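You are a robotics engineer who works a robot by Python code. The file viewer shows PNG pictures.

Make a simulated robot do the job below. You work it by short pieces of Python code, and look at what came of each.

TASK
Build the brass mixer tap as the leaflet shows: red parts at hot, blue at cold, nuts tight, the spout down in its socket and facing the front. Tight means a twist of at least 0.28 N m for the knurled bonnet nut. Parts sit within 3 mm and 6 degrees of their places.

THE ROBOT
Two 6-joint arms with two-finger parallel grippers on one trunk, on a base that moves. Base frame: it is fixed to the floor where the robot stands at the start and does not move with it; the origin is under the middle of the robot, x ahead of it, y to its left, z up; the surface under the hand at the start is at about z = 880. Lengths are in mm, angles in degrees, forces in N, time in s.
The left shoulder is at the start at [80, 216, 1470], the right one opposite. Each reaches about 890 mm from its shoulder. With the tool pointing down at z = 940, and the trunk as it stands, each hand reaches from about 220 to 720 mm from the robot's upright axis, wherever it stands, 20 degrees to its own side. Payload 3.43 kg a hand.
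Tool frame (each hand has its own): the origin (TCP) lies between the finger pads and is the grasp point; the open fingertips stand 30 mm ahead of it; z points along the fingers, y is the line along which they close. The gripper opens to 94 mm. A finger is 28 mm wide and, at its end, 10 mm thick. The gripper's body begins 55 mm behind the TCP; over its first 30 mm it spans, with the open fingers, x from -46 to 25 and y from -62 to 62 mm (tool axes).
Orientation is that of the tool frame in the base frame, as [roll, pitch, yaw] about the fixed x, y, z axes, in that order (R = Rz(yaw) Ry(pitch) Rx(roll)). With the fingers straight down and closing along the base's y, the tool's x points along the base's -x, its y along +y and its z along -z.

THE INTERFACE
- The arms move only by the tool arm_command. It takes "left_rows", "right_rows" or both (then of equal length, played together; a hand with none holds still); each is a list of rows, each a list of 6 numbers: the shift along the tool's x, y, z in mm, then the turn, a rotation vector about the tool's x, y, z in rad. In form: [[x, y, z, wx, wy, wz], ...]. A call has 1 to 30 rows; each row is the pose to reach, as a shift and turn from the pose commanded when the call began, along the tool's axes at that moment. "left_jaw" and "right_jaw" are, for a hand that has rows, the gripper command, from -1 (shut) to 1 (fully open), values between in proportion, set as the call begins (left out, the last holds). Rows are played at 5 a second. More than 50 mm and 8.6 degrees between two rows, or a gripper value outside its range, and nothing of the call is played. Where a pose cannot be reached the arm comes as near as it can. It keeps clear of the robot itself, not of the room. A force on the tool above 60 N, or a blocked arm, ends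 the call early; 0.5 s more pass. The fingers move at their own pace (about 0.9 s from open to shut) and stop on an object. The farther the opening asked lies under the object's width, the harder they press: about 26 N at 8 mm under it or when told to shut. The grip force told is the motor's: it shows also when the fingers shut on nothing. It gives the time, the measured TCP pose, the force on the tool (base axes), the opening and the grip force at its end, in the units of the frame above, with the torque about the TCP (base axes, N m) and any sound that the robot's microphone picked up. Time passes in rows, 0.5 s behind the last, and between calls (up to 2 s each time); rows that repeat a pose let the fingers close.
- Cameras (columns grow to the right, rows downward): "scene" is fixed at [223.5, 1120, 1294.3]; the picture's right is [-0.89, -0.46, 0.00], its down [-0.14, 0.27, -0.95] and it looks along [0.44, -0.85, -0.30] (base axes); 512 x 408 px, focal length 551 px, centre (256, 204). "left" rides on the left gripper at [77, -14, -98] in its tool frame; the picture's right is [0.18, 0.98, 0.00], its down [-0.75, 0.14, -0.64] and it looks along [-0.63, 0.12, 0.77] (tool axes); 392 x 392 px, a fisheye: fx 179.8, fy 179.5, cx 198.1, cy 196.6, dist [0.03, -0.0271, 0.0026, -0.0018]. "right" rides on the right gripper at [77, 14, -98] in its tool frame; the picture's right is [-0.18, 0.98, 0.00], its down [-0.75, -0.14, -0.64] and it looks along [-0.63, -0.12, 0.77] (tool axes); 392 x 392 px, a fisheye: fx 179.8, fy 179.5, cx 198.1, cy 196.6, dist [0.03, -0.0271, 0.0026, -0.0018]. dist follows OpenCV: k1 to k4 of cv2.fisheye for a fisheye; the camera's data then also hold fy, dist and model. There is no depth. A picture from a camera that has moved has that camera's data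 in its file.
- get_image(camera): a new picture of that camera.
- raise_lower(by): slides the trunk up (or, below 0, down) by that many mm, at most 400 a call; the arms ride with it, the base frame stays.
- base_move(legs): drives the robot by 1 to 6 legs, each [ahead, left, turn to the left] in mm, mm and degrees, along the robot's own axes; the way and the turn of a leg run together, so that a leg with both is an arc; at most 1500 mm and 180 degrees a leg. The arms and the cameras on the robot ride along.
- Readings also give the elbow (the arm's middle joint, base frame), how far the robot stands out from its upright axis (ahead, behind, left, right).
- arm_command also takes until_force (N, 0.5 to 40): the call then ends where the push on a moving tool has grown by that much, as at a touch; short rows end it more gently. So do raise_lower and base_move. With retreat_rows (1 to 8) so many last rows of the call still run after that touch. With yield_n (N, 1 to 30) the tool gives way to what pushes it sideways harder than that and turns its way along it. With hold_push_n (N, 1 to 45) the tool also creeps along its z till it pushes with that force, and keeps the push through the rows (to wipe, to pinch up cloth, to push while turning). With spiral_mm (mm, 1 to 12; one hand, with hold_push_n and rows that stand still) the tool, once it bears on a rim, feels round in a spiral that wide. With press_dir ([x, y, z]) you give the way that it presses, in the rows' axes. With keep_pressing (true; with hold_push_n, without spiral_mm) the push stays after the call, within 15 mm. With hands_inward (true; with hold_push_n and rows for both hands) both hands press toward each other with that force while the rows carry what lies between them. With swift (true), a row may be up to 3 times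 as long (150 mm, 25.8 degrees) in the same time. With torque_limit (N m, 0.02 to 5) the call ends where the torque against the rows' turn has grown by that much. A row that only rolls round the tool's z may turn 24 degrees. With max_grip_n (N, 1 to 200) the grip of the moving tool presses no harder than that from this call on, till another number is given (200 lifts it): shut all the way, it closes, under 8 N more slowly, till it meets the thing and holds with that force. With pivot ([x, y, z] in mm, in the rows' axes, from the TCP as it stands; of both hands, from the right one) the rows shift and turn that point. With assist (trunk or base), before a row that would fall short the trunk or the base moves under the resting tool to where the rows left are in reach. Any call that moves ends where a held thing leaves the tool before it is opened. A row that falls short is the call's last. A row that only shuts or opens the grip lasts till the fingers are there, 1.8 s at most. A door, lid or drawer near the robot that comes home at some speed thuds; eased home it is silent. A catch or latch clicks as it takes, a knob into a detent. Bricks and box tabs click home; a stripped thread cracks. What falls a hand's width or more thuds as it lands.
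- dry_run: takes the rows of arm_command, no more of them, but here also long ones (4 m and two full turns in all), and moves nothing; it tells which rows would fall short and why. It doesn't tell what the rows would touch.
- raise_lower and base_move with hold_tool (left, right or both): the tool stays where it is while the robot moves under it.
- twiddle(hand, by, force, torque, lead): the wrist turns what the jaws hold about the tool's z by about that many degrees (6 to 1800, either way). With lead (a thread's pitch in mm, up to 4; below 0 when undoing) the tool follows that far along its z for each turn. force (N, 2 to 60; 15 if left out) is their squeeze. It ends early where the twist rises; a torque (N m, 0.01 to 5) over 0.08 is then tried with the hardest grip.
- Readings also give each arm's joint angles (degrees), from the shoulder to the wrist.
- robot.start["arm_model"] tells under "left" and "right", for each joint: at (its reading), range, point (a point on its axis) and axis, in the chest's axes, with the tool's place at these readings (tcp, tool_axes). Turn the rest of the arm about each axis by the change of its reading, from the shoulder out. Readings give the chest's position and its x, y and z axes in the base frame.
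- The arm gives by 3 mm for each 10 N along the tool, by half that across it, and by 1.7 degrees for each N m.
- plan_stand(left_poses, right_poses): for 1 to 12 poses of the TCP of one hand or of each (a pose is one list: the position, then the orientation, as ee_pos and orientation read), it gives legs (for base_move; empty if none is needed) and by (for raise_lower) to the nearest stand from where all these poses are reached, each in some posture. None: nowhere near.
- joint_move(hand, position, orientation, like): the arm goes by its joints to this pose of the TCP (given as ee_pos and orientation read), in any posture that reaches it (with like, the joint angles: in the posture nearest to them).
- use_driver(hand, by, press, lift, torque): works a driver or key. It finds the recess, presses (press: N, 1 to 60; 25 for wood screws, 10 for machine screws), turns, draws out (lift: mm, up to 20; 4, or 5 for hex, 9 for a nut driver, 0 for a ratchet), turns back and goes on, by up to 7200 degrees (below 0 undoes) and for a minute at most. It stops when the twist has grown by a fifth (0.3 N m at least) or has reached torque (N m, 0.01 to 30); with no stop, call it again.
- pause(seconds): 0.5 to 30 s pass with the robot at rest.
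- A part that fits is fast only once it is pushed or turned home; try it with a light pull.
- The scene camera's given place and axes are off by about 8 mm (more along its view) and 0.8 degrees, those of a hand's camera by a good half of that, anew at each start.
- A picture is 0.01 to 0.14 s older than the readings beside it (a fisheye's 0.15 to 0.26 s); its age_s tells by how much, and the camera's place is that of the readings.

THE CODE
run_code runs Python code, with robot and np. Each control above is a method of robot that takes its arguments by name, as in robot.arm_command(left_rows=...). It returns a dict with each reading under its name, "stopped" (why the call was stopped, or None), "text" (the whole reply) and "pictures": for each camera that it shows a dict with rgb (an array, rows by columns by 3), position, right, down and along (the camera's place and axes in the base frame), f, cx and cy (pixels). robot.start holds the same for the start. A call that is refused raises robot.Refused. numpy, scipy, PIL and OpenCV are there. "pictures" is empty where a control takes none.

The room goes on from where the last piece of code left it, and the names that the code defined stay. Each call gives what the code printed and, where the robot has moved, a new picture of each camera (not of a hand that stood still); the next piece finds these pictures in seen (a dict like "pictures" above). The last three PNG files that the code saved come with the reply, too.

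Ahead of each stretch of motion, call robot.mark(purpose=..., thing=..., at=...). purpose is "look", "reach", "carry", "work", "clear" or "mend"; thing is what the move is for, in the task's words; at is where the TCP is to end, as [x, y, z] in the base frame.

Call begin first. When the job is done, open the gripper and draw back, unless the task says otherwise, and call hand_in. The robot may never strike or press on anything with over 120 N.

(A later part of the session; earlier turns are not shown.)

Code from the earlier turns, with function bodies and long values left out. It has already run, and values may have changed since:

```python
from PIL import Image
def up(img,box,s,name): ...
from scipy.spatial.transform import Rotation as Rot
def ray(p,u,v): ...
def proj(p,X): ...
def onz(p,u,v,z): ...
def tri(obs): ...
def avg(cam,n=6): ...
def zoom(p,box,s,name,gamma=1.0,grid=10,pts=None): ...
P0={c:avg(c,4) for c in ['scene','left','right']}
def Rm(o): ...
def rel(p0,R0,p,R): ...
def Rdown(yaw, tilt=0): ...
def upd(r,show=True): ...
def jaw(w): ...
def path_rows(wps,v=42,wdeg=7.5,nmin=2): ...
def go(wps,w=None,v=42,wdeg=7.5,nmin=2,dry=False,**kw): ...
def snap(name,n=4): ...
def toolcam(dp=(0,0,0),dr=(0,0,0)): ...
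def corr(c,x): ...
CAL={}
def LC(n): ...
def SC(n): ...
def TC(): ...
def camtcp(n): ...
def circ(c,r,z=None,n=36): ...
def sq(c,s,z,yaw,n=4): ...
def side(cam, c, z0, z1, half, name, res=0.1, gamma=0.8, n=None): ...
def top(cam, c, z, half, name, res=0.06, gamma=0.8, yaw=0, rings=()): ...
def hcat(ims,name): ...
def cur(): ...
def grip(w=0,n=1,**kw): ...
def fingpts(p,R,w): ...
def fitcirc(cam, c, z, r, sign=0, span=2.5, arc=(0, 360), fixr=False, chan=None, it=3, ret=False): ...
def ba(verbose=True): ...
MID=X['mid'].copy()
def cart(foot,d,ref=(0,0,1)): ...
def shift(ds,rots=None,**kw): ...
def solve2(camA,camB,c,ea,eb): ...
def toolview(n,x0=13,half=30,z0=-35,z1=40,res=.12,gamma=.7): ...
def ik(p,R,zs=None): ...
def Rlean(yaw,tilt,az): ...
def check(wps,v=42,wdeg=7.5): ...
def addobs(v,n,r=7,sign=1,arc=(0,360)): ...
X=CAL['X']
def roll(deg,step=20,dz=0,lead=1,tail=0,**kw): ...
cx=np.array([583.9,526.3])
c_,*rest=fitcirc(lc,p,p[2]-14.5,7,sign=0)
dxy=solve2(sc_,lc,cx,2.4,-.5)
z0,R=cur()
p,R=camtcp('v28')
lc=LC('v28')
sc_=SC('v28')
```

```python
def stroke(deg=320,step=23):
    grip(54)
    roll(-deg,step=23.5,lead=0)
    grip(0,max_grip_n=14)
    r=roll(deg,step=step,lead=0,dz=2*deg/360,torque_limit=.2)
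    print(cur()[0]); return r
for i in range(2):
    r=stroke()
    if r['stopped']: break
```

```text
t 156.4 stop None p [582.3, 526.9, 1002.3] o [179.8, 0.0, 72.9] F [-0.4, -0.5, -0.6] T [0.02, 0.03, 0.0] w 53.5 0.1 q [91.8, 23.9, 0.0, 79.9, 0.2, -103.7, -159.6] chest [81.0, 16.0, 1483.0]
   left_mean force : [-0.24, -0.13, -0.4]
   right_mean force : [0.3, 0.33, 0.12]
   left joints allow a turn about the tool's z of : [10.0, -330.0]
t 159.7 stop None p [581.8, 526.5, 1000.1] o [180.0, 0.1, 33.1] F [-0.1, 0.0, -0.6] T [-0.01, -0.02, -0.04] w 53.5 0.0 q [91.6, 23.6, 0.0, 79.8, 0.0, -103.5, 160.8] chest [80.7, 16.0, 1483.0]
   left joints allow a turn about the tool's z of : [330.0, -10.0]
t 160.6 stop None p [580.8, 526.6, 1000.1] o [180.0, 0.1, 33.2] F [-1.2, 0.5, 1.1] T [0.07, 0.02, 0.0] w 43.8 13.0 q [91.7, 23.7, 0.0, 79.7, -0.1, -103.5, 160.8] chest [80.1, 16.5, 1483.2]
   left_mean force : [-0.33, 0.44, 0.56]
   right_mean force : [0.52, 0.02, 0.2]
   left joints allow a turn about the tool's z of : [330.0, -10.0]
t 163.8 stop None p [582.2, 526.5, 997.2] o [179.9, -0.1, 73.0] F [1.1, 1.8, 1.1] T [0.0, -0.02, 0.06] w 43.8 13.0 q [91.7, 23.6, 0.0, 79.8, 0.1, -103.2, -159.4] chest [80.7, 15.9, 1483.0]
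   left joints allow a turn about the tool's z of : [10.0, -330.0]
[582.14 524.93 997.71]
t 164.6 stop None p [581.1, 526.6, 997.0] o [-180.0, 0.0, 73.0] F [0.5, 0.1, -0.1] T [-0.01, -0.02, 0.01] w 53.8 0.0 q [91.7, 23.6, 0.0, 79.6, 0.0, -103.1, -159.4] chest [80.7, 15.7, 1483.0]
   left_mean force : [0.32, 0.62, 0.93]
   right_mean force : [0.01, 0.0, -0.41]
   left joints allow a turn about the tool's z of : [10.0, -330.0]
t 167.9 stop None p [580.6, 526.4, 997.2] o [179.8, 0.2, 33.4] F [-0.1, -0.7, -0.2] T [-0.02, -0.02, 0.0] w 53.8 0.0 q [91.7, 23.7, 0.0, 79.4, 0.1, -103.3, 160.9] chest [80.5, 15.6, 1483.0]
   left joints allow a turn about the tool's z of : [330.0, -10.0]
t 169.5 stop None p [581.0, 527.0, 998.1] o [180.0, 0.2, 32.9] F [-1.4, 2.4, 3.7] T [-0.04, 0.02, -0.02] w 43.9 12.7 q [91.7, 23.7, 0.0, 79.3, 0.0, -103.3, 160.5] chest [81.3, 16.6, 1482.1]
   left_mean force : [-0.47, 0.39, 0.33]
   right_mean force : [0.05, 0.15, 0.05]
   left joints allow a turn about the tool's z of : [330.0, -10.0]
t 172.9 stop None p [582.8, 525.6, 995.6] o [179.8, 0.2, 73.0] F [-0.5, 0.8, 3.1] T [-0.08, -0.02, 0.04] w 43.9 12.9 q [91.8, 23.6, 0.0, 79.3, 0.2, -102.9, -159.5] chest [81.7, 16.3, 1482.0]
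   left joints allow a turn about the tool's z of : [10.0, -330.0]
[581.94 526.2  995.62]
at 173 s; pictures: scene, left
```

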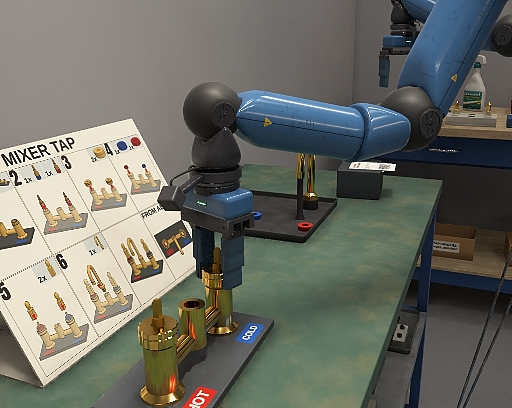

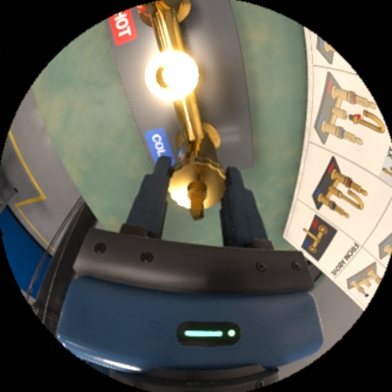

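```python
snap('v29')
hcat([side(SC(v),cx,935,1025,35,None,res=.12) for v in ('v28','v29')],'a.png')
```

```text
v29 cam in tool [ 77.08 -14.25 -98.01] [-0.6298, 0.1186, 0.7677] [0.1841, 0.9829, -0.001]
at 173 s; pictures: a.png
```

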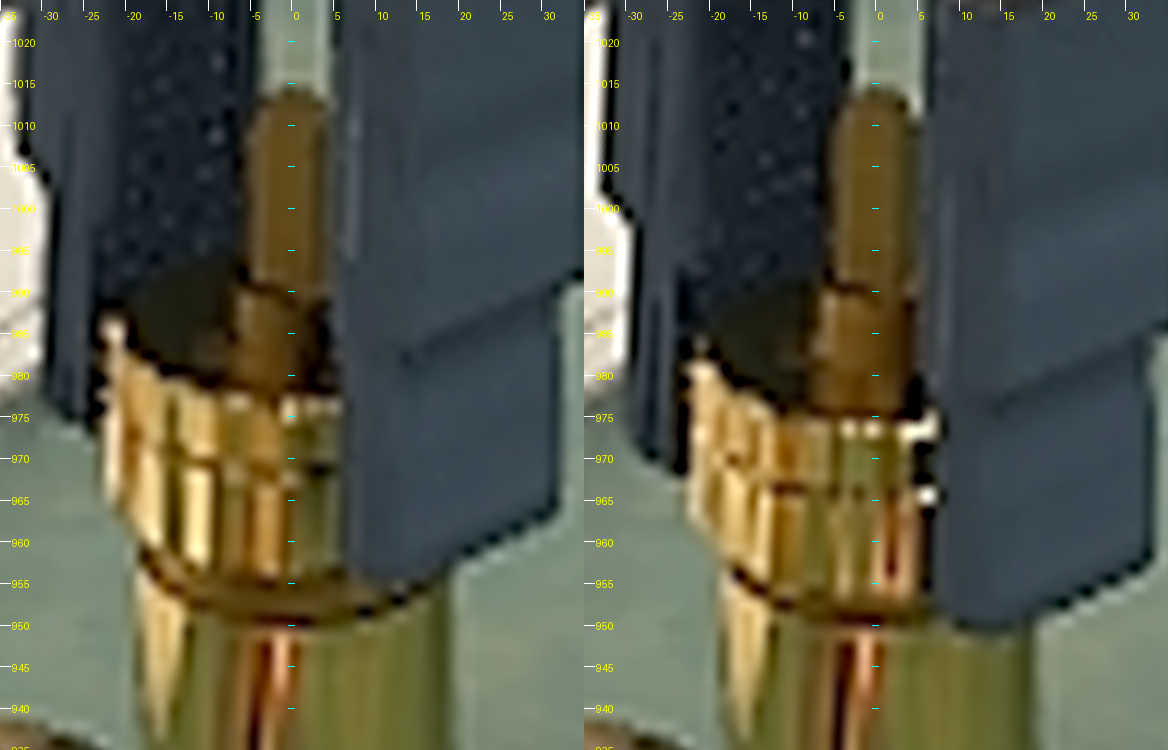

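```python
grip(54)
roll(-322,step=23.5,lead=0)
grip(0,max_grip_n=200)
ang=list(np.arange(22,221,22))+list(np.arange(232,281,12))+list(np.arange(287,327,6.5))
r=upd(robot.arm_command(left_rows=[[0,0,1.2*a/360,0,0,np.radians(a)] for a in ang],torque_limit=.2))
```

```text
t 173.6 stop None p [582.4, 526.3, 994.6] o [179.9, 0.2, 72.7] F [-1.5, -0.3, -0.1] T [0.01, 0.01, -0.02] w 54.0 0.0 q [91.7, 23.6, 0.0, 79.1, 0.2, -102.7, -159.7] chest [81.8, 15.4, 1482.2]
   left_mean force : [-0.15, 0.3, 0.95]
   right_mean force : [-0.13, -0.03, 0.13]
   left joints allow a turn about the tool's z of : [10.0, -330.0]
t 176.9 stop None p [581.4, 524.5, 993.2] o [179.8, 0.1, 35.2] F [0.8, -0.3, 0.0] T [0.01, 0.0, -0.01] w 54.0 0.0 q [91.7, 23.5, 0.0, 79.1, 0.2, -102.8, 162.8] chest [81.6, 15.4, 1482.2]
   left joints allow a turn about the tool's z of : [330.0, -10.0]
t 178.1 stop None p [579.6, 526.8, 994.5] o [-179.8, 0.1, 34.8] F [-1.1, 1.5, -0.6] T [0.25, 0.14, 0.02] w 43.0 25.8 q [91.6, 23.4, 0.0, 79.3, -0.2, -102.6, 162.4] chest [79.7, 17.4, 1483.6]
   left_mean force : [-1.03, 1.4, -0.15]
   right_mean force : [-0.1, -0.19, -0.04]
   left joints allow a turn about the tool's z of : [330.0, -10.0]
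t 183.0 stop None p [581.9, 526.6, 992.0] o [-179.9, 0.3, 69.0] F [-2.7, 0.0, 0.6] T [0.15, -0.21, -0.04] w 42.8 25.3 q [91.7, 23.6, 0.0, 78.7, 0.0, -102.5, -163.5] chest [80.0, 16.9, 1483.6]
   left joints allow a turn about the tool's z of : [0.0, -330.0]
at 183 s; pictures: scene, left
```

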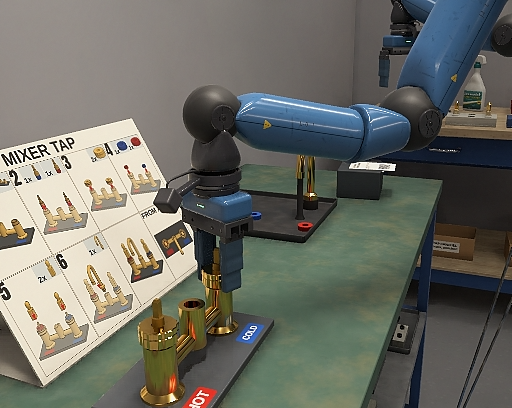

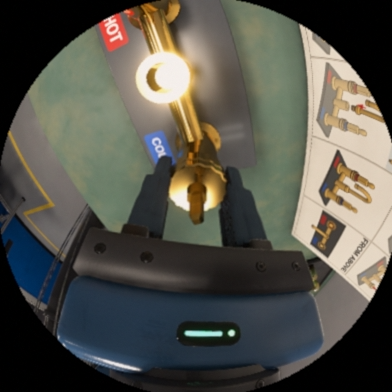

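```python
snap('v30')
r=upd(robot.twiddle(hand='left',by=540,force=14,torque=.42,lead=1.5))
snap('v31')
hcat([side(SC(v),cx,935,1025,35,None,res=.14) for v in ('v29','v30','v31')],'a.png')
```

```text
v30 cam in tool [ 76.56 -14.12 -97.75] [-0.6307, 0.1171, 0.7672] [0.1834, 0.983, 0.0008]
t 196.4 stop the twist at the wrist rose to the torque asked for p [582.1, 526.9, 992.6] o [-179.9, 0.1, -99.0] F [-0.4, -0.7, 0.5] T [0.02, 0.01, 0.01] w 64.7 0.1 q [91.7, 23.7, 0.0, 78.4, -0.1, -102.1, 28.6] chest [81.0, 15.3, 1483.7]
   left_mean force : [-0.52, 0.23, 0.52]
   right_mean force : [0.48, -0.13, 0.14]
   fingers rolled : 36.0
   strokes : 2
v31 cam in tool [ 76.94 -13.83 -97.85] [-0.6311, 0.119, 0.7665] [0.184, 0.9829, -0.001]
at 196 s; pictures: scene, left, a.png
```

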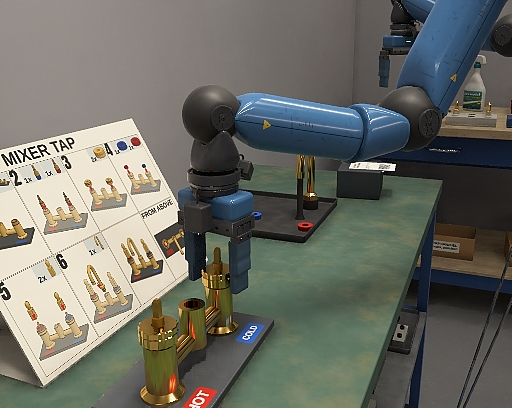

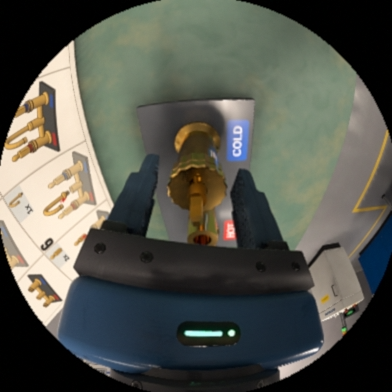

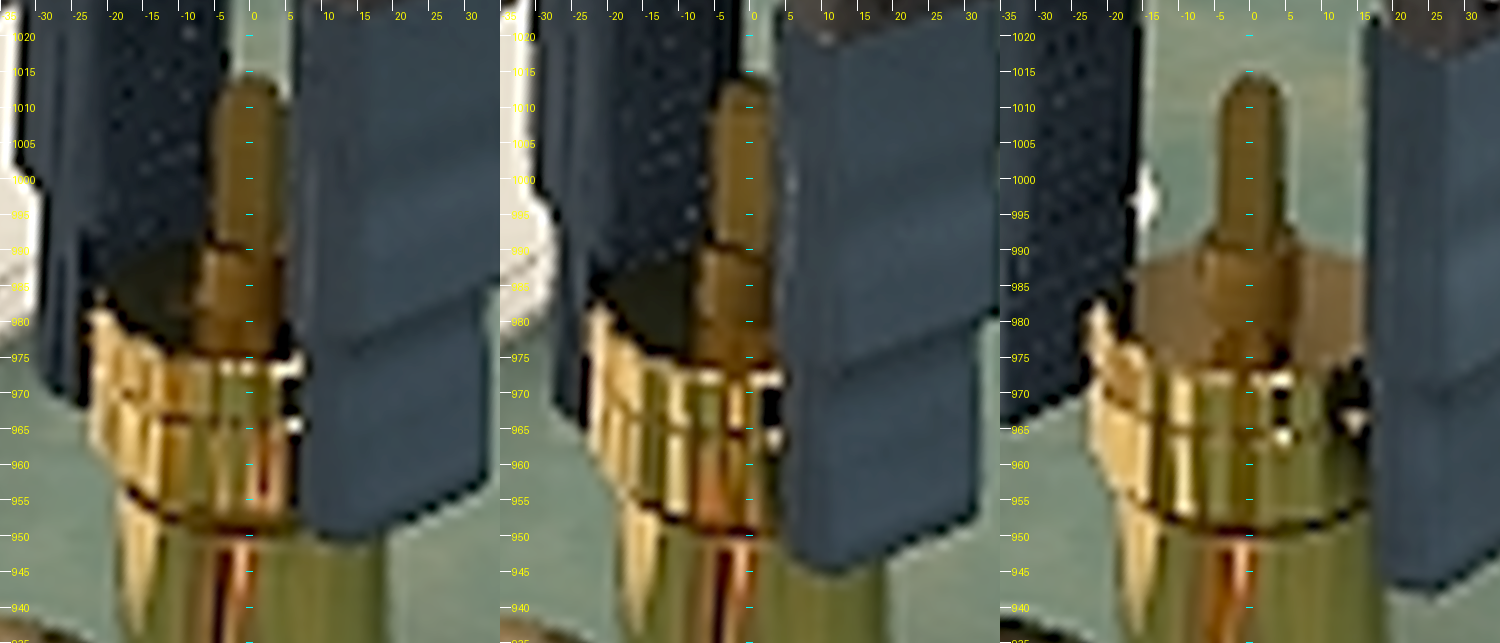

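```python
RC=corr(P0['right'],CAL['r'])
RR=X['rring']
hcat([top(RC,RR,893,50,None,res=.2,yaw=5,rings=(7,16),gamma=.6),top(LC('v7c'),RR,893,50,None,res=.2,yaw=5,rings=(7,16),gamma=.6),top(LC('v0'),RR,893,50,None,res=.2,yaw=5,rings=(7,16),gamma=.6)],'a.png')
zoom(SC('v26'),(280,130,345,245),9,'b.png',gamma=.7)
zoom(LC('v21'),(265,165,370,345),6,'c.png',gamma=.7); i1=Image.open('c.png').copy()
zoom(LC('v2'),(135,0,235,45),8,'c.png',gamma=.7); hcat([i1,Image.open('c.png').copy()],'c.png')
```

```text
at 196 s; pictures: a.png, b.png, c.png
```

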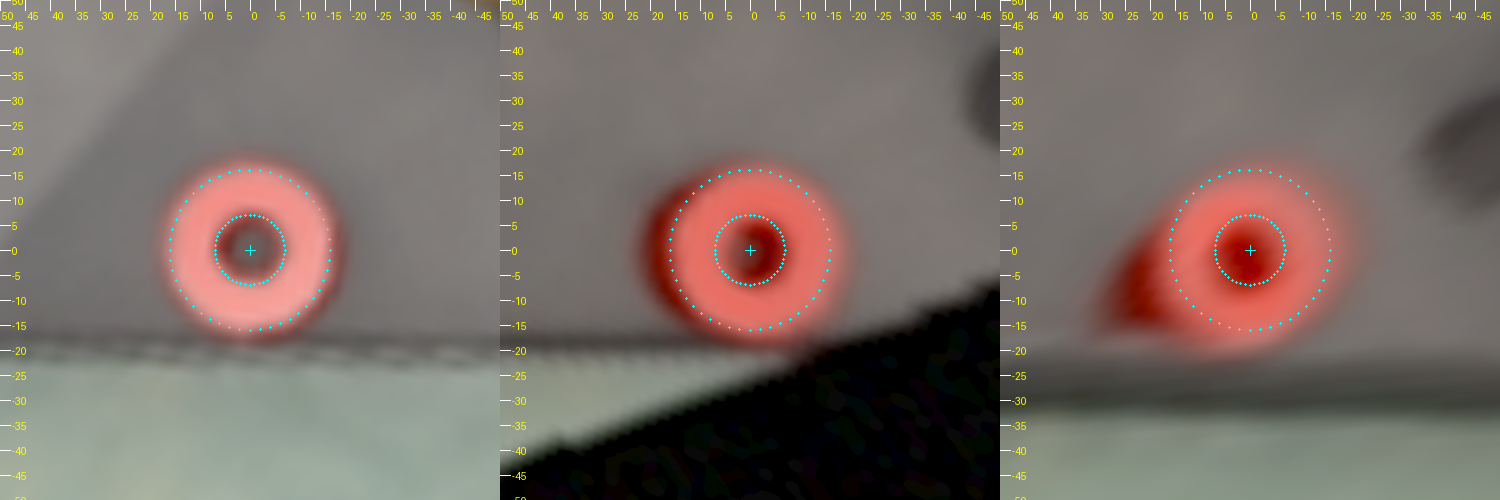

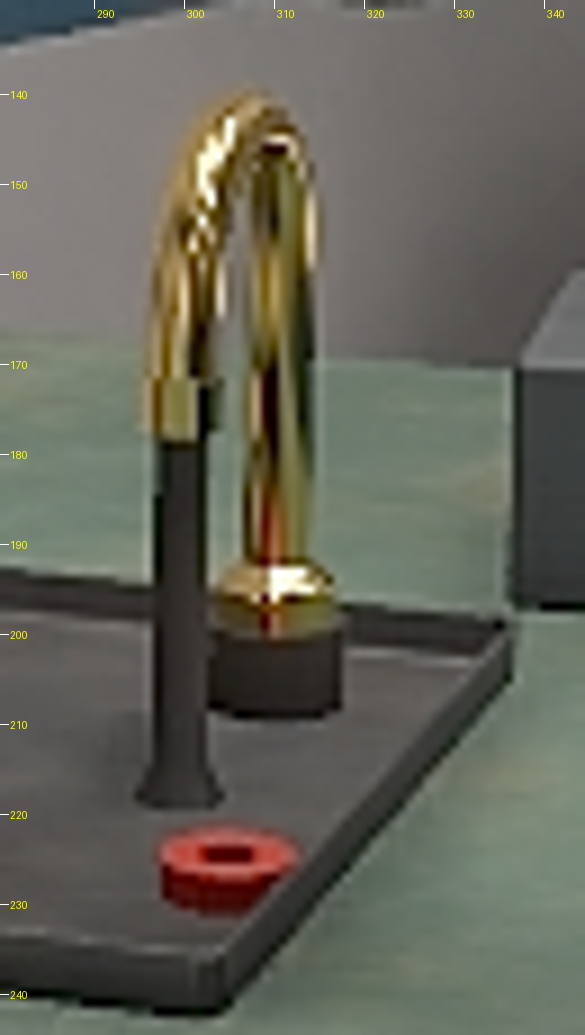

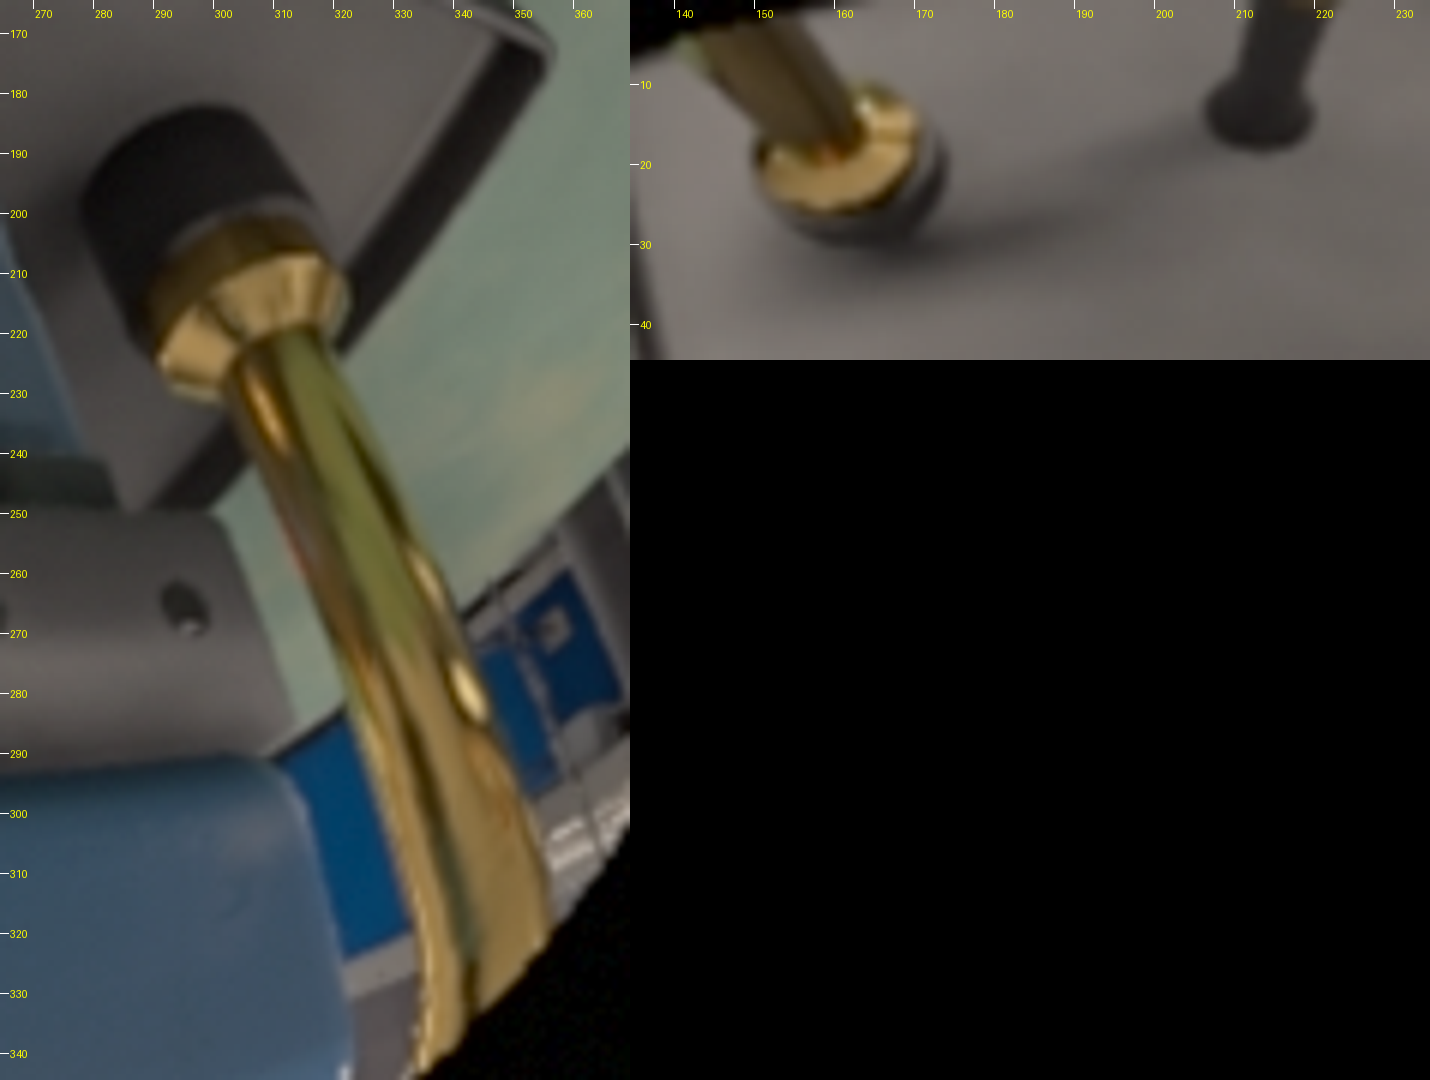

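```python
S_=SC('v26')
post=tri([(S_,299.5,218.2),(LC('v2'),213.1,13.9),(RC,227.1,106.2)]); print('post',post)
out=tri([(S_,299.7,173),(RC,238,120),(LC('v0'),6,241)]); print('outlet',out)
col=tri([(S_,310,195),(RC,186.9,119),(LC('v2'),160,17),(LC('v21'),307,218.5)]); print('collar',col)
print('rring',tri([(S_,304.8,224.3),(RC,255.8,86.7),(LC('v0'),35.4,200.1),(LC('v7c'),52.9,71.2)]))
SB=col[0]; SO=out[0]; e=(SO-SB)[:2]; Ls=np.linalg.norm(e); e/=Ls; print(Ls,np.degrees(np.arctan2(e[1],e[0])))
def spoutpts(b,e,L,z0,zc,zo):
    P=[[*b[:2],z] for z in np.arange(z0,zc,5)]
    P+=[[*(b[:2]+e*L/2*(1-np.cos(a))),zc+L/2*np.sin(a)] for a in np.radians(np.arange(0,181,7.5))]
    P+=[[*(b[:2]+e*L),z] for z in np.arange(zc,zo,-5)]
    return np.array(P)
SP=spoutpts(SB,e,Ls,882,1007,882)
ims=[]
for cam,box,sc in [(S_,(280,130,330,230),8),(RC,(170,95,255,160),7),(LC('v21'),(265,165,370,345),4.4)]:
    zoom(cam,box,sc,'a.png',gamma=.7,pts=proj(cam,SP)); ims.append(Image.open('a.png').copy())
hcat(ims,'a.png')
def clear(p,R,w,P,rad):
    Q=(np.asarray(P)-p)@R; h=w/2
    boxes={'body':([-25,-62,-103],[25,62,-55]),'box':([-46,-22,-100],[-25,22,-58]),'cam':([68,-30,-133],[104,0,-97]),'wrist':([-40,-40,-245],[40,40,-103]),
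     'f+':([-16,h,-55],[16,h+19,0]),'f-':([-16,-h-19,-55],[16,-h,0]),'t+':([-14,h,0],[14,h+10,30]),'t-':([-14,-h-10,0],[14,-h,30])}
    d={k:np.linalg.norm(np.maximum(0,np.maximum(np.array(a)-Q,Q-np.array(b))),axis=1).min()-rad for k,(a,b) in boxes.items()}
    k=min(d,key=d.get); return k,round(d[k],1)
for yaw,t in [(5,0),(5,10),(5,15),(0,12),(0,15)]:
    Rg=Rdown(yaw,t); tip=np.r_[RR[:2]+2*np.array([1,.09]),883+13.5*np.sin(np.radians(t))]; g=tip-30*Rg[:,2]
    print(yaw,t,g,[clear(g+[0,0,h],Rg,46,SP,10) for h in (0,30,60,100)])
```

```text
post (array([669.75,  12.4 , 881.65]), [array([-0.4, -0. ]), array([ 0.1, -0.2]), array([-0.3, -0.3])])
outlet (array([670.35,  14.81, 991.04]), [array([-0.6, -0.6]), array([0.5, 0.3]), array([-0.3, -1.2])])
collar (array([675.89, -71.27, 913.28]), [array([0. , 0.2]), array([-0.4,  0.1]), array([0.1, 0.1]), array([-0.2,  0.8])])
rring (array([632.21,  73.41, 892.4 ]), [array([-0.3, -0.1]), array([-0.4, -0.5]), array([-0.3,  0.4]), array([ 0.6, -0.2])])
86.25523793501623 93.68024971508905
5 0 [634.94  74.19 913.  ] [('body', np.float64(-4.9)), ('body', np.float64(-4.9)), ('body', np.float64(-2.4)), ('f-', np.float64(15.0))]
5 10 [629.75  73.73 914.89] [('body', np.float64(10.3)), ('body', np.float64(10.3)), ('body', np.float64(11.5)), ('f-', np.float64(18.8))]
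5 15 [627.21  73.51 915.47] [('body', np.float64(18.0)), ('body', np.float64(18.0)), ('body', np.float64(19.2)), ('f-', np.float64(21.2))]
0 12 [628.7   74.19 915.15] [('body', np.float64(18.7)), ('body', np.float64(18.7)), ('body', np.float64(19.7)), ('f-', np.float64(22.0))]
0 15 [627.18  74.19 915.47] [('f-', np.float64(22.8)), ('f-', np.float64(22.8)), ('f-', np.float64(22.8)), ('f-', np.float64(23.6))]
at 196 s; pictures: a.png
```

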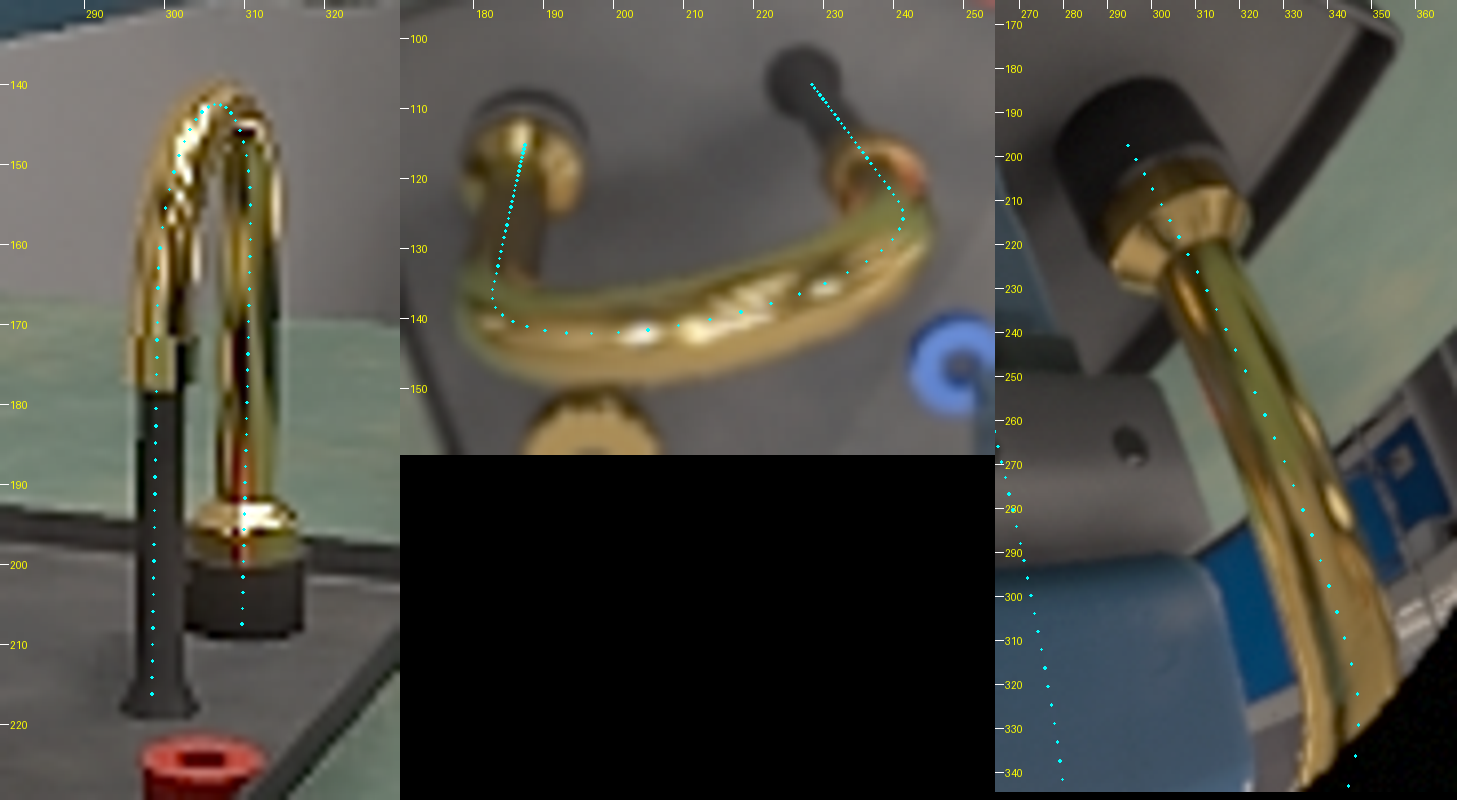

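```python
RR=np.array([632.4,73.6,892.3])
Rg=Rdown(4,12); fw=np.array([np.cos(np.radians(4)),np.sin(np.radians(4))])
def ringgrasp(c): return np.r_[c[:2]+2.5*fw,883+13.5*np.sin(np.radians(12))]-30*Rg[:,2]
g=ringgrasp(RR)
p,R=cur()
wps=[([p[0],p[1],1054],Rdown(76)),([595,320,1035],Rlean(35,11,25)),([g[0]-5,g[1]+35,980],Rdown(6,12)),(g+[0,0,28],Rg)]
def pathclear(wps,w,P,rad,**kw):
    rows,pp=path_rows(wps,**kw); p0,R0=cur()
    return min([clear(q,R0@Rot.from_rotvec(r_[3:]).as_matrix(),w,P,rad) for r_,q in zip(rows,pp)],key=lambda x:x[1])
cl=pathclear(wps,48,SP,10); print(cl); assert cl[1]>10
robot.mark(purpose='reach',thing='red ring',at=list(g))
go(wps,w=52,max_grip_n=200)
```

```text
('body', np.float64(14.5))
t 200.0 stop None p [631.9, 75.2, 943.5] o [-179.9, 11.8, -175.7] F [0.0, -0.4, 0.9] T [0.01, 0.0, 0.0] w 52.7 0.1 q [28.3, -6.0, 0.0, 107.3, -3.0, -89.9, 15.0] chest [80.7, 15.2, 1483.7]
   left joints allow a turn about the tool's z of : [180.0, -150.0]
at 200 s; pictures: scene, left
```

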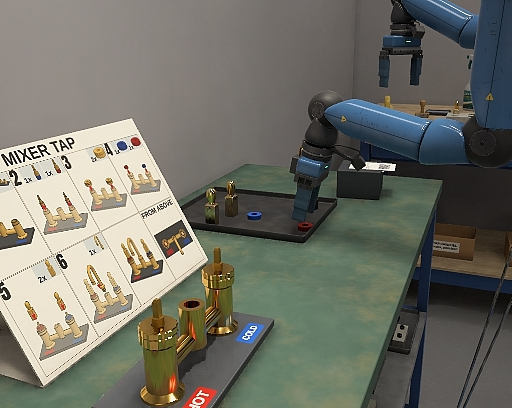

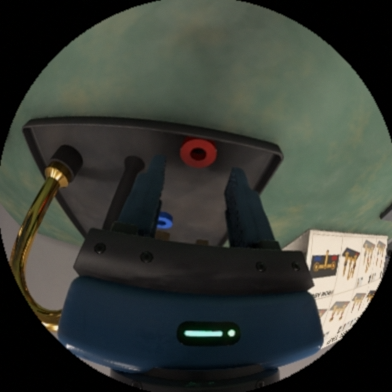

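```python
snap('v32'); p,R=camtcp('v32'); print(p,Rot.from_matrix(R).as_euler('xyz',degrees=True))
lc=LC('v32'); sc_=SC('v32')
c_,*rest=fitcirc(lc,RR,892.3,7,sign=1,chan=(1,0,0)); print(c_,rest)
hcat([top(lc,c_,892.3,50,None,res=.14,yaw=4,rings=(7,16)),side(sc_,cx,935,1025,30,None,res=.14)],'a.png')
zoom(sc_,(255,120,350,250),7,'b.png',gamma=.7,pts=proj(sc_,fingpts(p,R,52)))
```

```text
v32 cam in tool [ 77.04 -14.34 -97.96] [-0.6298, 0.1191, 0.7675] [0.185, 0.9828, -0.0007]
[631.77  73.6  943.17] [-179.99   11.66 -175.63]
[632.45  73.11 892.3 ] [np.float64(7.19), 0.1, 72]
at 200 s; pictures: a.png, b.png
```

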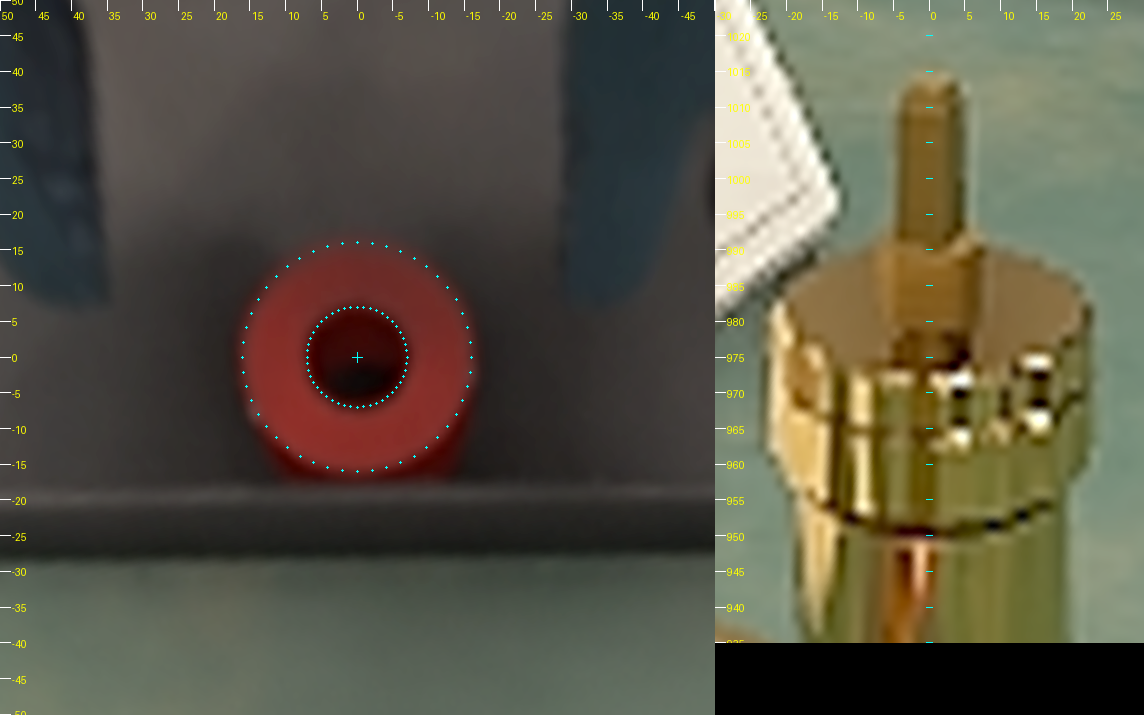

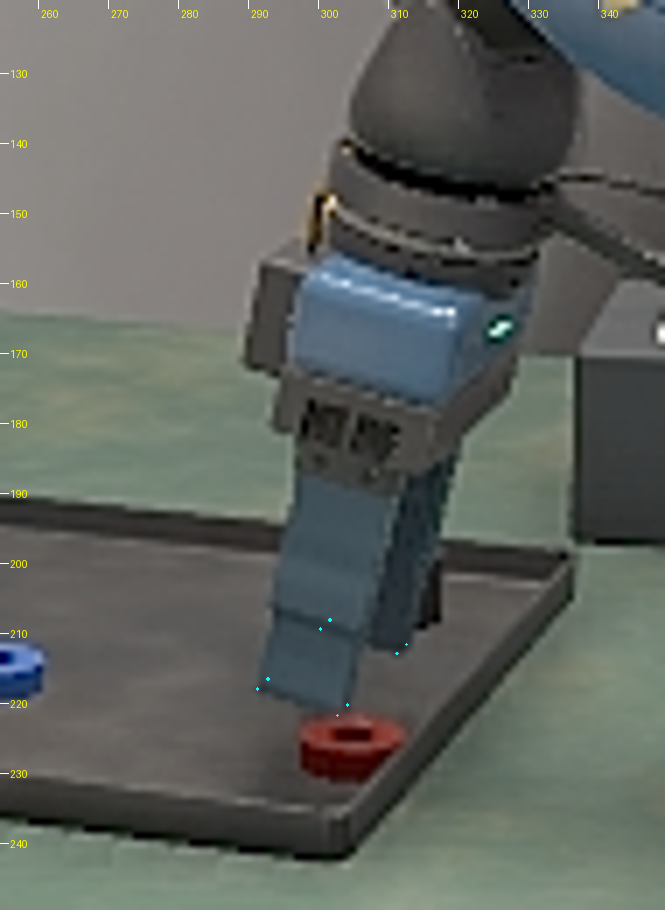

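```python
g=ringgrasp(c_)-[0,0,1.0]
go([(g+[0,0,18],Rg),(g,Rg)],v=7,w=46,until_force=3)
print(cur()[0],g)
assert cur()[0][2]<g[2]+3.5
grip(0)
```

```text
t 202.0 stop stopped in row 6 (left hand): the force on the tool changed by as much as was asked; the commanded pose now lies on the row's line, as far along as the tool got p [628.0, 72.2, 916.2] o [180.0, 12.1, -176.2] F [-0.9, 0.6, 1.6] T [0.01, 0.0, 0.05] w 45.7 0.2 q [27.9, -7.0, 0.0, 103.3, -3.2, -84.6, 15.1] chest [80.7, 15.1, 1483.7]
   left joints allow a turn about the tool's z of : [180.0, -150.0]
   stopped in row 6 (left hand) : the force on the tool changed by as much as was asked; the commanded pose now lies on the row's line, as far along as the tool got
[628.21  72.24 915.87] [628.72  72.85 914.15]
t 202.8 stop None p [628.2, 72.0, 916.2] o [180.0, 12.1, -176.2] F [0.5, -0.1, 0.6] T [-0.03, -0.01, 0.0] w 30.7 26.1 q [27.9, -7.0, 0.0, 103.2, -3.1, -84.6, 15.1] chest [80.6, 15.1, 1483.7]
   left_mean force : [-0.3, 0.02, 0.94]
   right_mean force : [0.01, -0.02, 0.07]
   left joints allow a turn about the tool's z of : [180.0, -150.0]
at 203 s; pictures: scene, left
```

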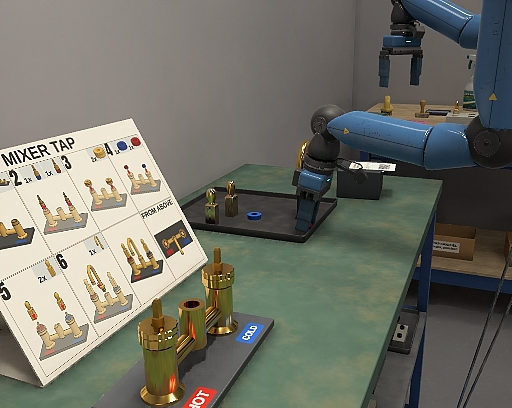

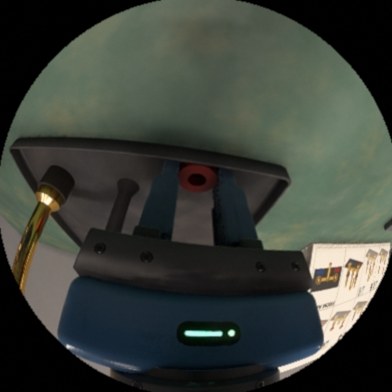

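```python
snap('v33'); p,R=camtcp('v33'); print(p,Rot.from_matrix(R).as_euler('xyz',degrees=True))
lc=LC('v33'); sc_=SC('v33')
c_,*rest=fitcirc(lc,RR,892.3,7,sign=1,chan=(1,0,0)); rT=R.T@(c_-p); print(c_,rest,rT)
hcat([top(lc,c_,892.3,35,None,res=.12,yaw=4,rings=(7,16)),side(sc_,c_,860,930,35,None,res=.12)],'a.png')
```

```text
v33 cam in tool [ 76.96 -13.97 -97.92] [-0.6303, 0.1178, 0.7673] [0.1835, 0.9831, -0.0001]
[628.39  72.16 915.78] [ 179.93   12.01 -176.3 ]
[634.05  73.   892.3 ] [np.float64(7.17), 0.1, 72] [-0.69  0.44 24.16]
at 203 s; pictures: a.png
```

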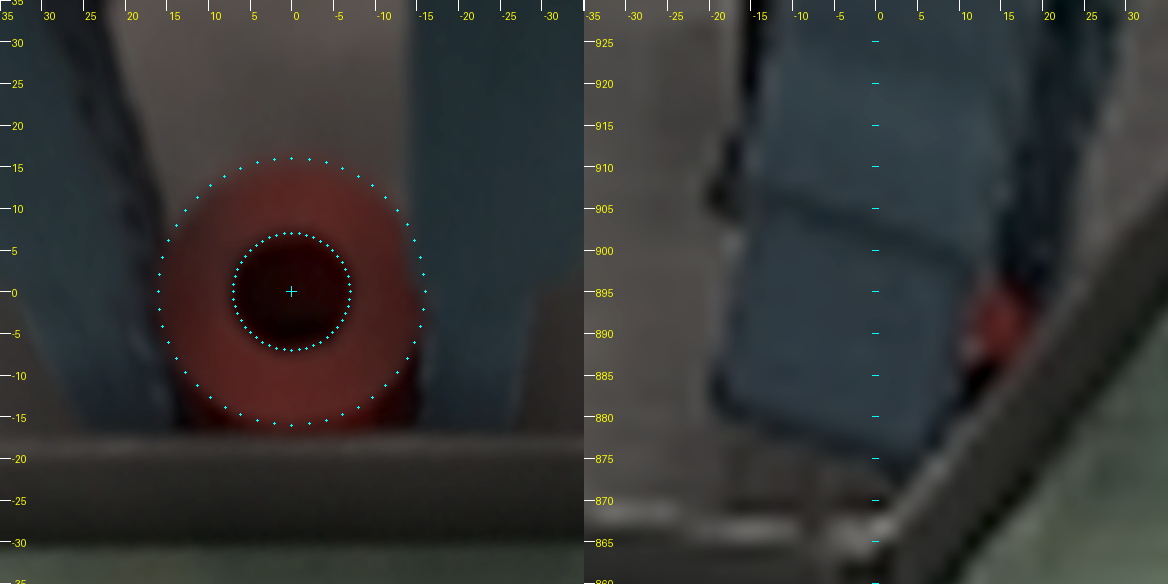

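```python
c_,*rest=fitcirc(lc,RR,893.5,7,sign=1,chan=(1,0,0)); rT=R.T@(c_-p); print(rT)
p,R=cur(); Rp=Rdown(15,12); hx=np.array([568.2,686.5])
tp=np.r_[hx,1030]-Rp@rT
wps=[(p+[-1,2,40],Rg),([595,200,1020],Rdown(7,12)),([545,500,1056],Rdown(12,12)),(tp,Rp)]
cl=pathclear(wps,32,SP,10,v=34); print(cl); assert cl[1]>10
robot.mark(purpose='carry',thing='red ring',at=list(tp-[0,0,38]))
go(wps,v=34)
```

```text
[ 0.27  0.29 22.73]
('body', np.float64(15.2))
t 207.9 stop None p [560.9, 684.4, 1052.2] o [179.7, 12.0, -164.9] F [0.5, -1.2, 0.0] T [0.0, 0.0, -0.01] w 30.7 26.5 q [105.2, 42.4, 0.0, 56.2, 9.2, -90.8, -50.1] chest [80.9, 15.3, 1483.7]
   left joints allow a turn about the tool's z of : [120.0, -220.0]
at 208 s; pictures: scene, left
```

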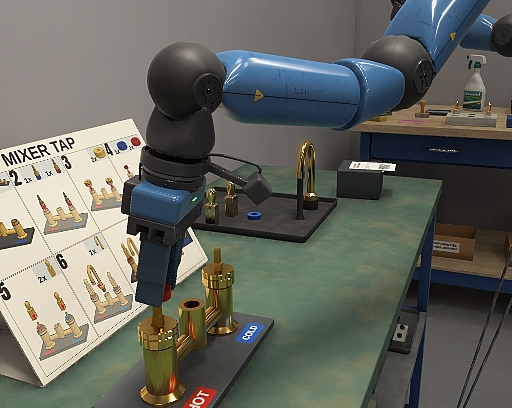

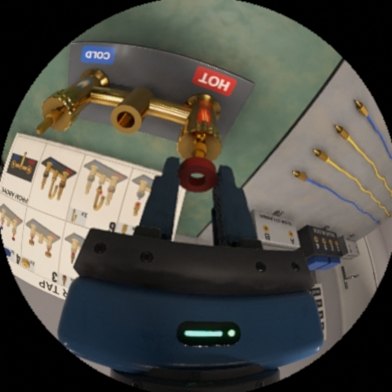

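```python
snap('v34'); p,R=camtcp('v34'); print(p,Rot.from_matrix(R).as_euler('xyz',degrees=True),p+R@rT)
lc=LC('v34'); sc_=SC('v34')
hcat([side(sc_,hx,965,1060,32,None,res=.11),side(lc,hx,945,1050,30,None,res=.12)],'a.png')
```

```text
v34 cam in tool [ 76.97 -13.96 -97.7 ] [-0.6313, 0.1168, 0.7666] [0.1833, 0.9831, 0.001]
[ 561.37  684.6  1050.8 ] [ 179.73   12.05 -165.03] [ 565.59  686.14 1028.52]
at 208 s; pictures: a.png
```

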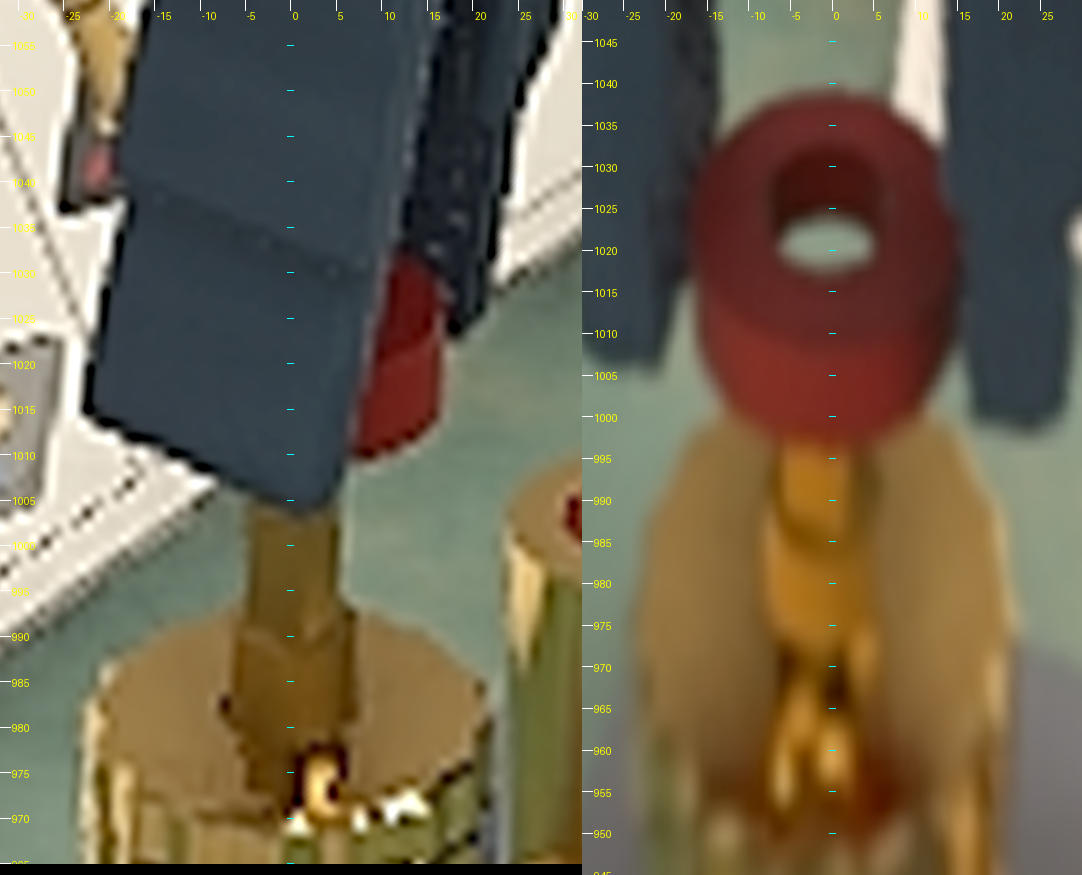

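```python
dxy=solve2(sc_,lc,hx,-.5,-.7); print(dxy)
shift([[*dxy,-z] for z in (4,9,14,19,23,26,29,32,35,38,41)],until_force=5)
p,R=cur(); print(p,p+R@rT)
```

```text
[0.03 0.77]
t 210.8 stop stopped in row 11 (left hand): the force on the tool changed by as much as was asked; the commanded pose now lies on the row's line, as far along as the tool got p [561.9, 686.1, 1016.2] o [179.8, 12.1, -164.9] F [0.2, 0.3, 1.4] T [-0.02, -0.01, 0.05] w 30.7 26.1 q [105.2, 42.9, 0.0, 49.1, 9.3, -84.3, -51.1] chest [80.7, 15.4, 1483.7]
   left joints allow a turn about the tool's z of : [120.0, -220.0]
   stopped in row 11 (left hand) : the force on the tool changed by as much as was asked; the commanded pose now lies on the row's line, as far along as the tool got
[ 561.56  684.65 1016.24] [565.79 686.18 993.96]
at 211 s; pictures: scene, left
```

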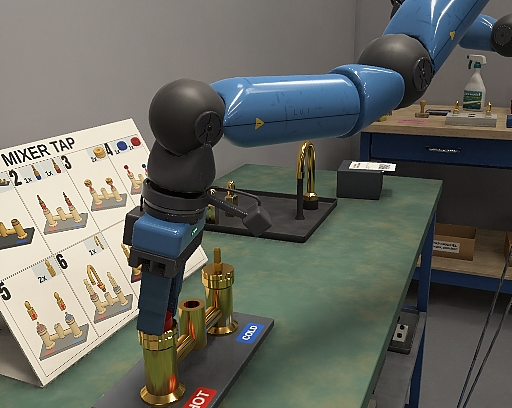

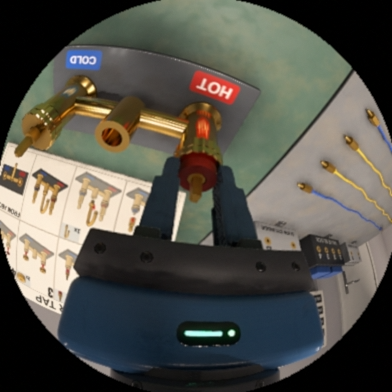

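```python
snap('v35'); lc=LC('v35'); sc_=SC('v35')
hcat([side(sc_,hx,950,1030,32,None,res=.11),side(lc,hx,945,1030,30,None,res=.12)],'a.png')
```

```text
v35 cam in tool [ 77.17 -14.33 -98.05] [-0.6307, 0.1178, 0.767] [0.1837, 0.9831, 0.0001]
at 211 s; pictures: a.png
```

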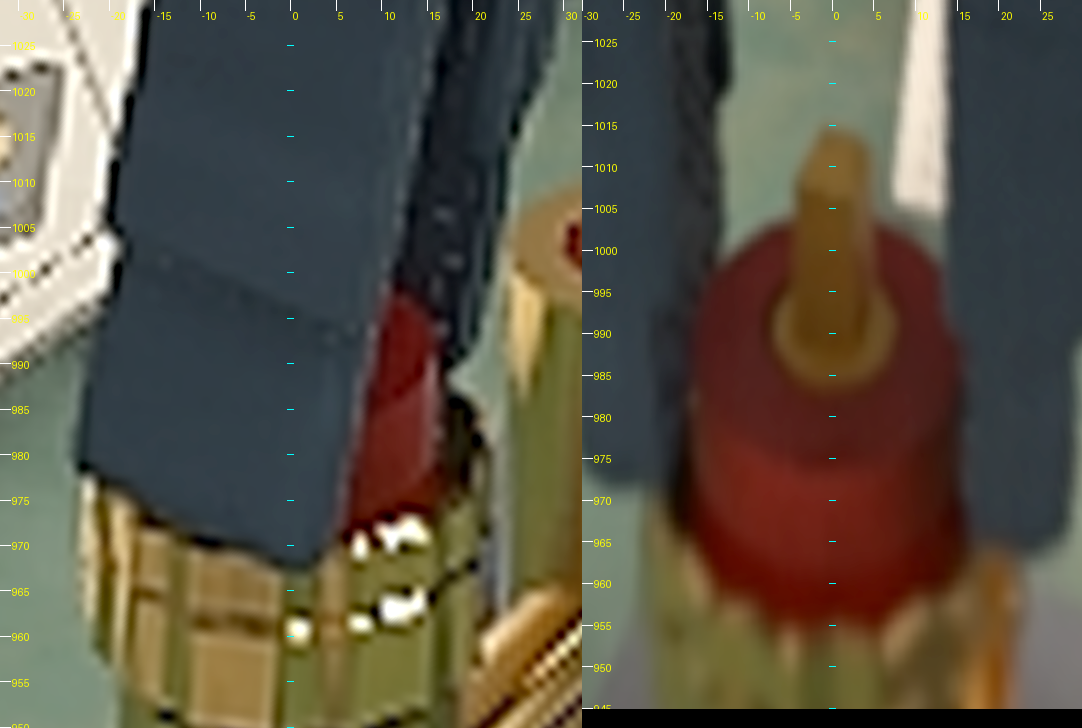

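```python
H1=np.array([824,58.5]);H2=np.array([833,134.])
HP=lambda h: np.array([[*h,z] for z in np.arange(885,958,4)])
BR=np.array([766.5,52.4,893])
for yaw in (-90,-60,-45,-30,-15,0,60,75,90):
    g=np.r_[BR[:2],914]; print(yaw,[min([clear(g+[0,0,h],Rdown(yaw),48,P_,10.5) for h in (0,30,60,90)],key=lambda x:x[1]) for P_ in (SP,HP(H1),HP(H2))])
```

```text
-90 [('body', np.float64(25.9)), ('body', np.float64(1.5)), ('body', np.float64(47.5))]
-60 [('body', np.float64(29.6)), ('body', np.float64(1.5)), ('body', np.float64(29.8))]
-45 [('body', np.float64(26.0)), ('body', np.float64(6.0)), ('body', np.float64(33.9))]
-30 [('body', np.float64(32.7)), ('box', np.float64(8.7)), ('body', np.float64(33.1))]
-15 [('cam', np.float64(21.0)), ('box', np.float64(6.5)), ('body', np.float64(29.9))]
0 [('cam', np.float64(-2.5)), ('box', np.float64(8.4)), ('body', np.float64(36.9))]
60 [('cam', np.float64(30.2)), ('body', np.float64(4.5)), ('box', np.float64(49.3))]
75 [('body', np.float64(31.4)), ('f-', np.float64(1.5)), ('box', np.float64(45.8))]
90 [('body', np.float64(25.9)), ('body', np.float64(1.5)), ('body', np.float64(47.5))]
at 211 s; pictures: none, as the robot has not moved
```

```python
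Rg=Rdown(-30,10); fw=np.array([np.cos(np.radians(-30)),np.sin(np.radians(-30))])
def ringgrasp(c): return np.r_[c[:2]+2*fw,883.8+13.5*np.sin(np.radians(10))]-30*Rg[:,2]
g=ringgrasp(BR); OB=np.vstack([SP,HP(H1),HP(H2)])
print(clear(g,Rg,46,OB,10.5))
p,R=cur()
wps=[([p[0],p[1],1055],Rdown(15,12)),([625,520,1060],Rdown(2,11)),([700,260,1035],Rdown(-18,10)),([g[0]-10,g[1]+22,985],Rg),(g+[0,0,28],Rg)]
cl=pathclear(wps,48,OB,10.5); print(cl); assert cl[1]>12
robot.mark(purpose='clear',thing='red ring',at=[p[0],p[1],1055])
grip(47)
robot.mark(purpose='reach',thing='blue ring',at=list(g))
go(wps)
```

```text
('body', np.float64(16.0))
('body', np.float64(18.5))
t 211.6 stop None p [560.4, 686.8, 1017.0] o [179.7, 12.1, -164.9] F [0.3, -0.9, 0.4] T [0.0, 0.02, 0.0] w 46.8 0.0 q [105.2, 43.1, 0.0, 48.9, 9.3, -84.1, -51.2] chest [80.8, 15.6, 1483.7]
   left_mean force : [0.37, -0.45, 0.64]
   right_mean force : [-0.41, 0.01, -0.03]
   left joints allow a turn about the tool's z of : [120.0, -220.0]
t 216.4 stop None p [763.8, 53.5, 944.9] o [-179.9, 10.0, 149.8] F [1.0, -0.1, -0.1] T [-0.03, -0.04, -0.02] w 46.8 0.1 q [31.6, 16.6, 0.0, 80.2, 4.0, -87.5, -22.4] chest [80.7, 15.2, 1483.7]
   left joints allow a turn about the tool's z of : [150.0, -190.0]
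at 216 s; pictures: scene, left
```

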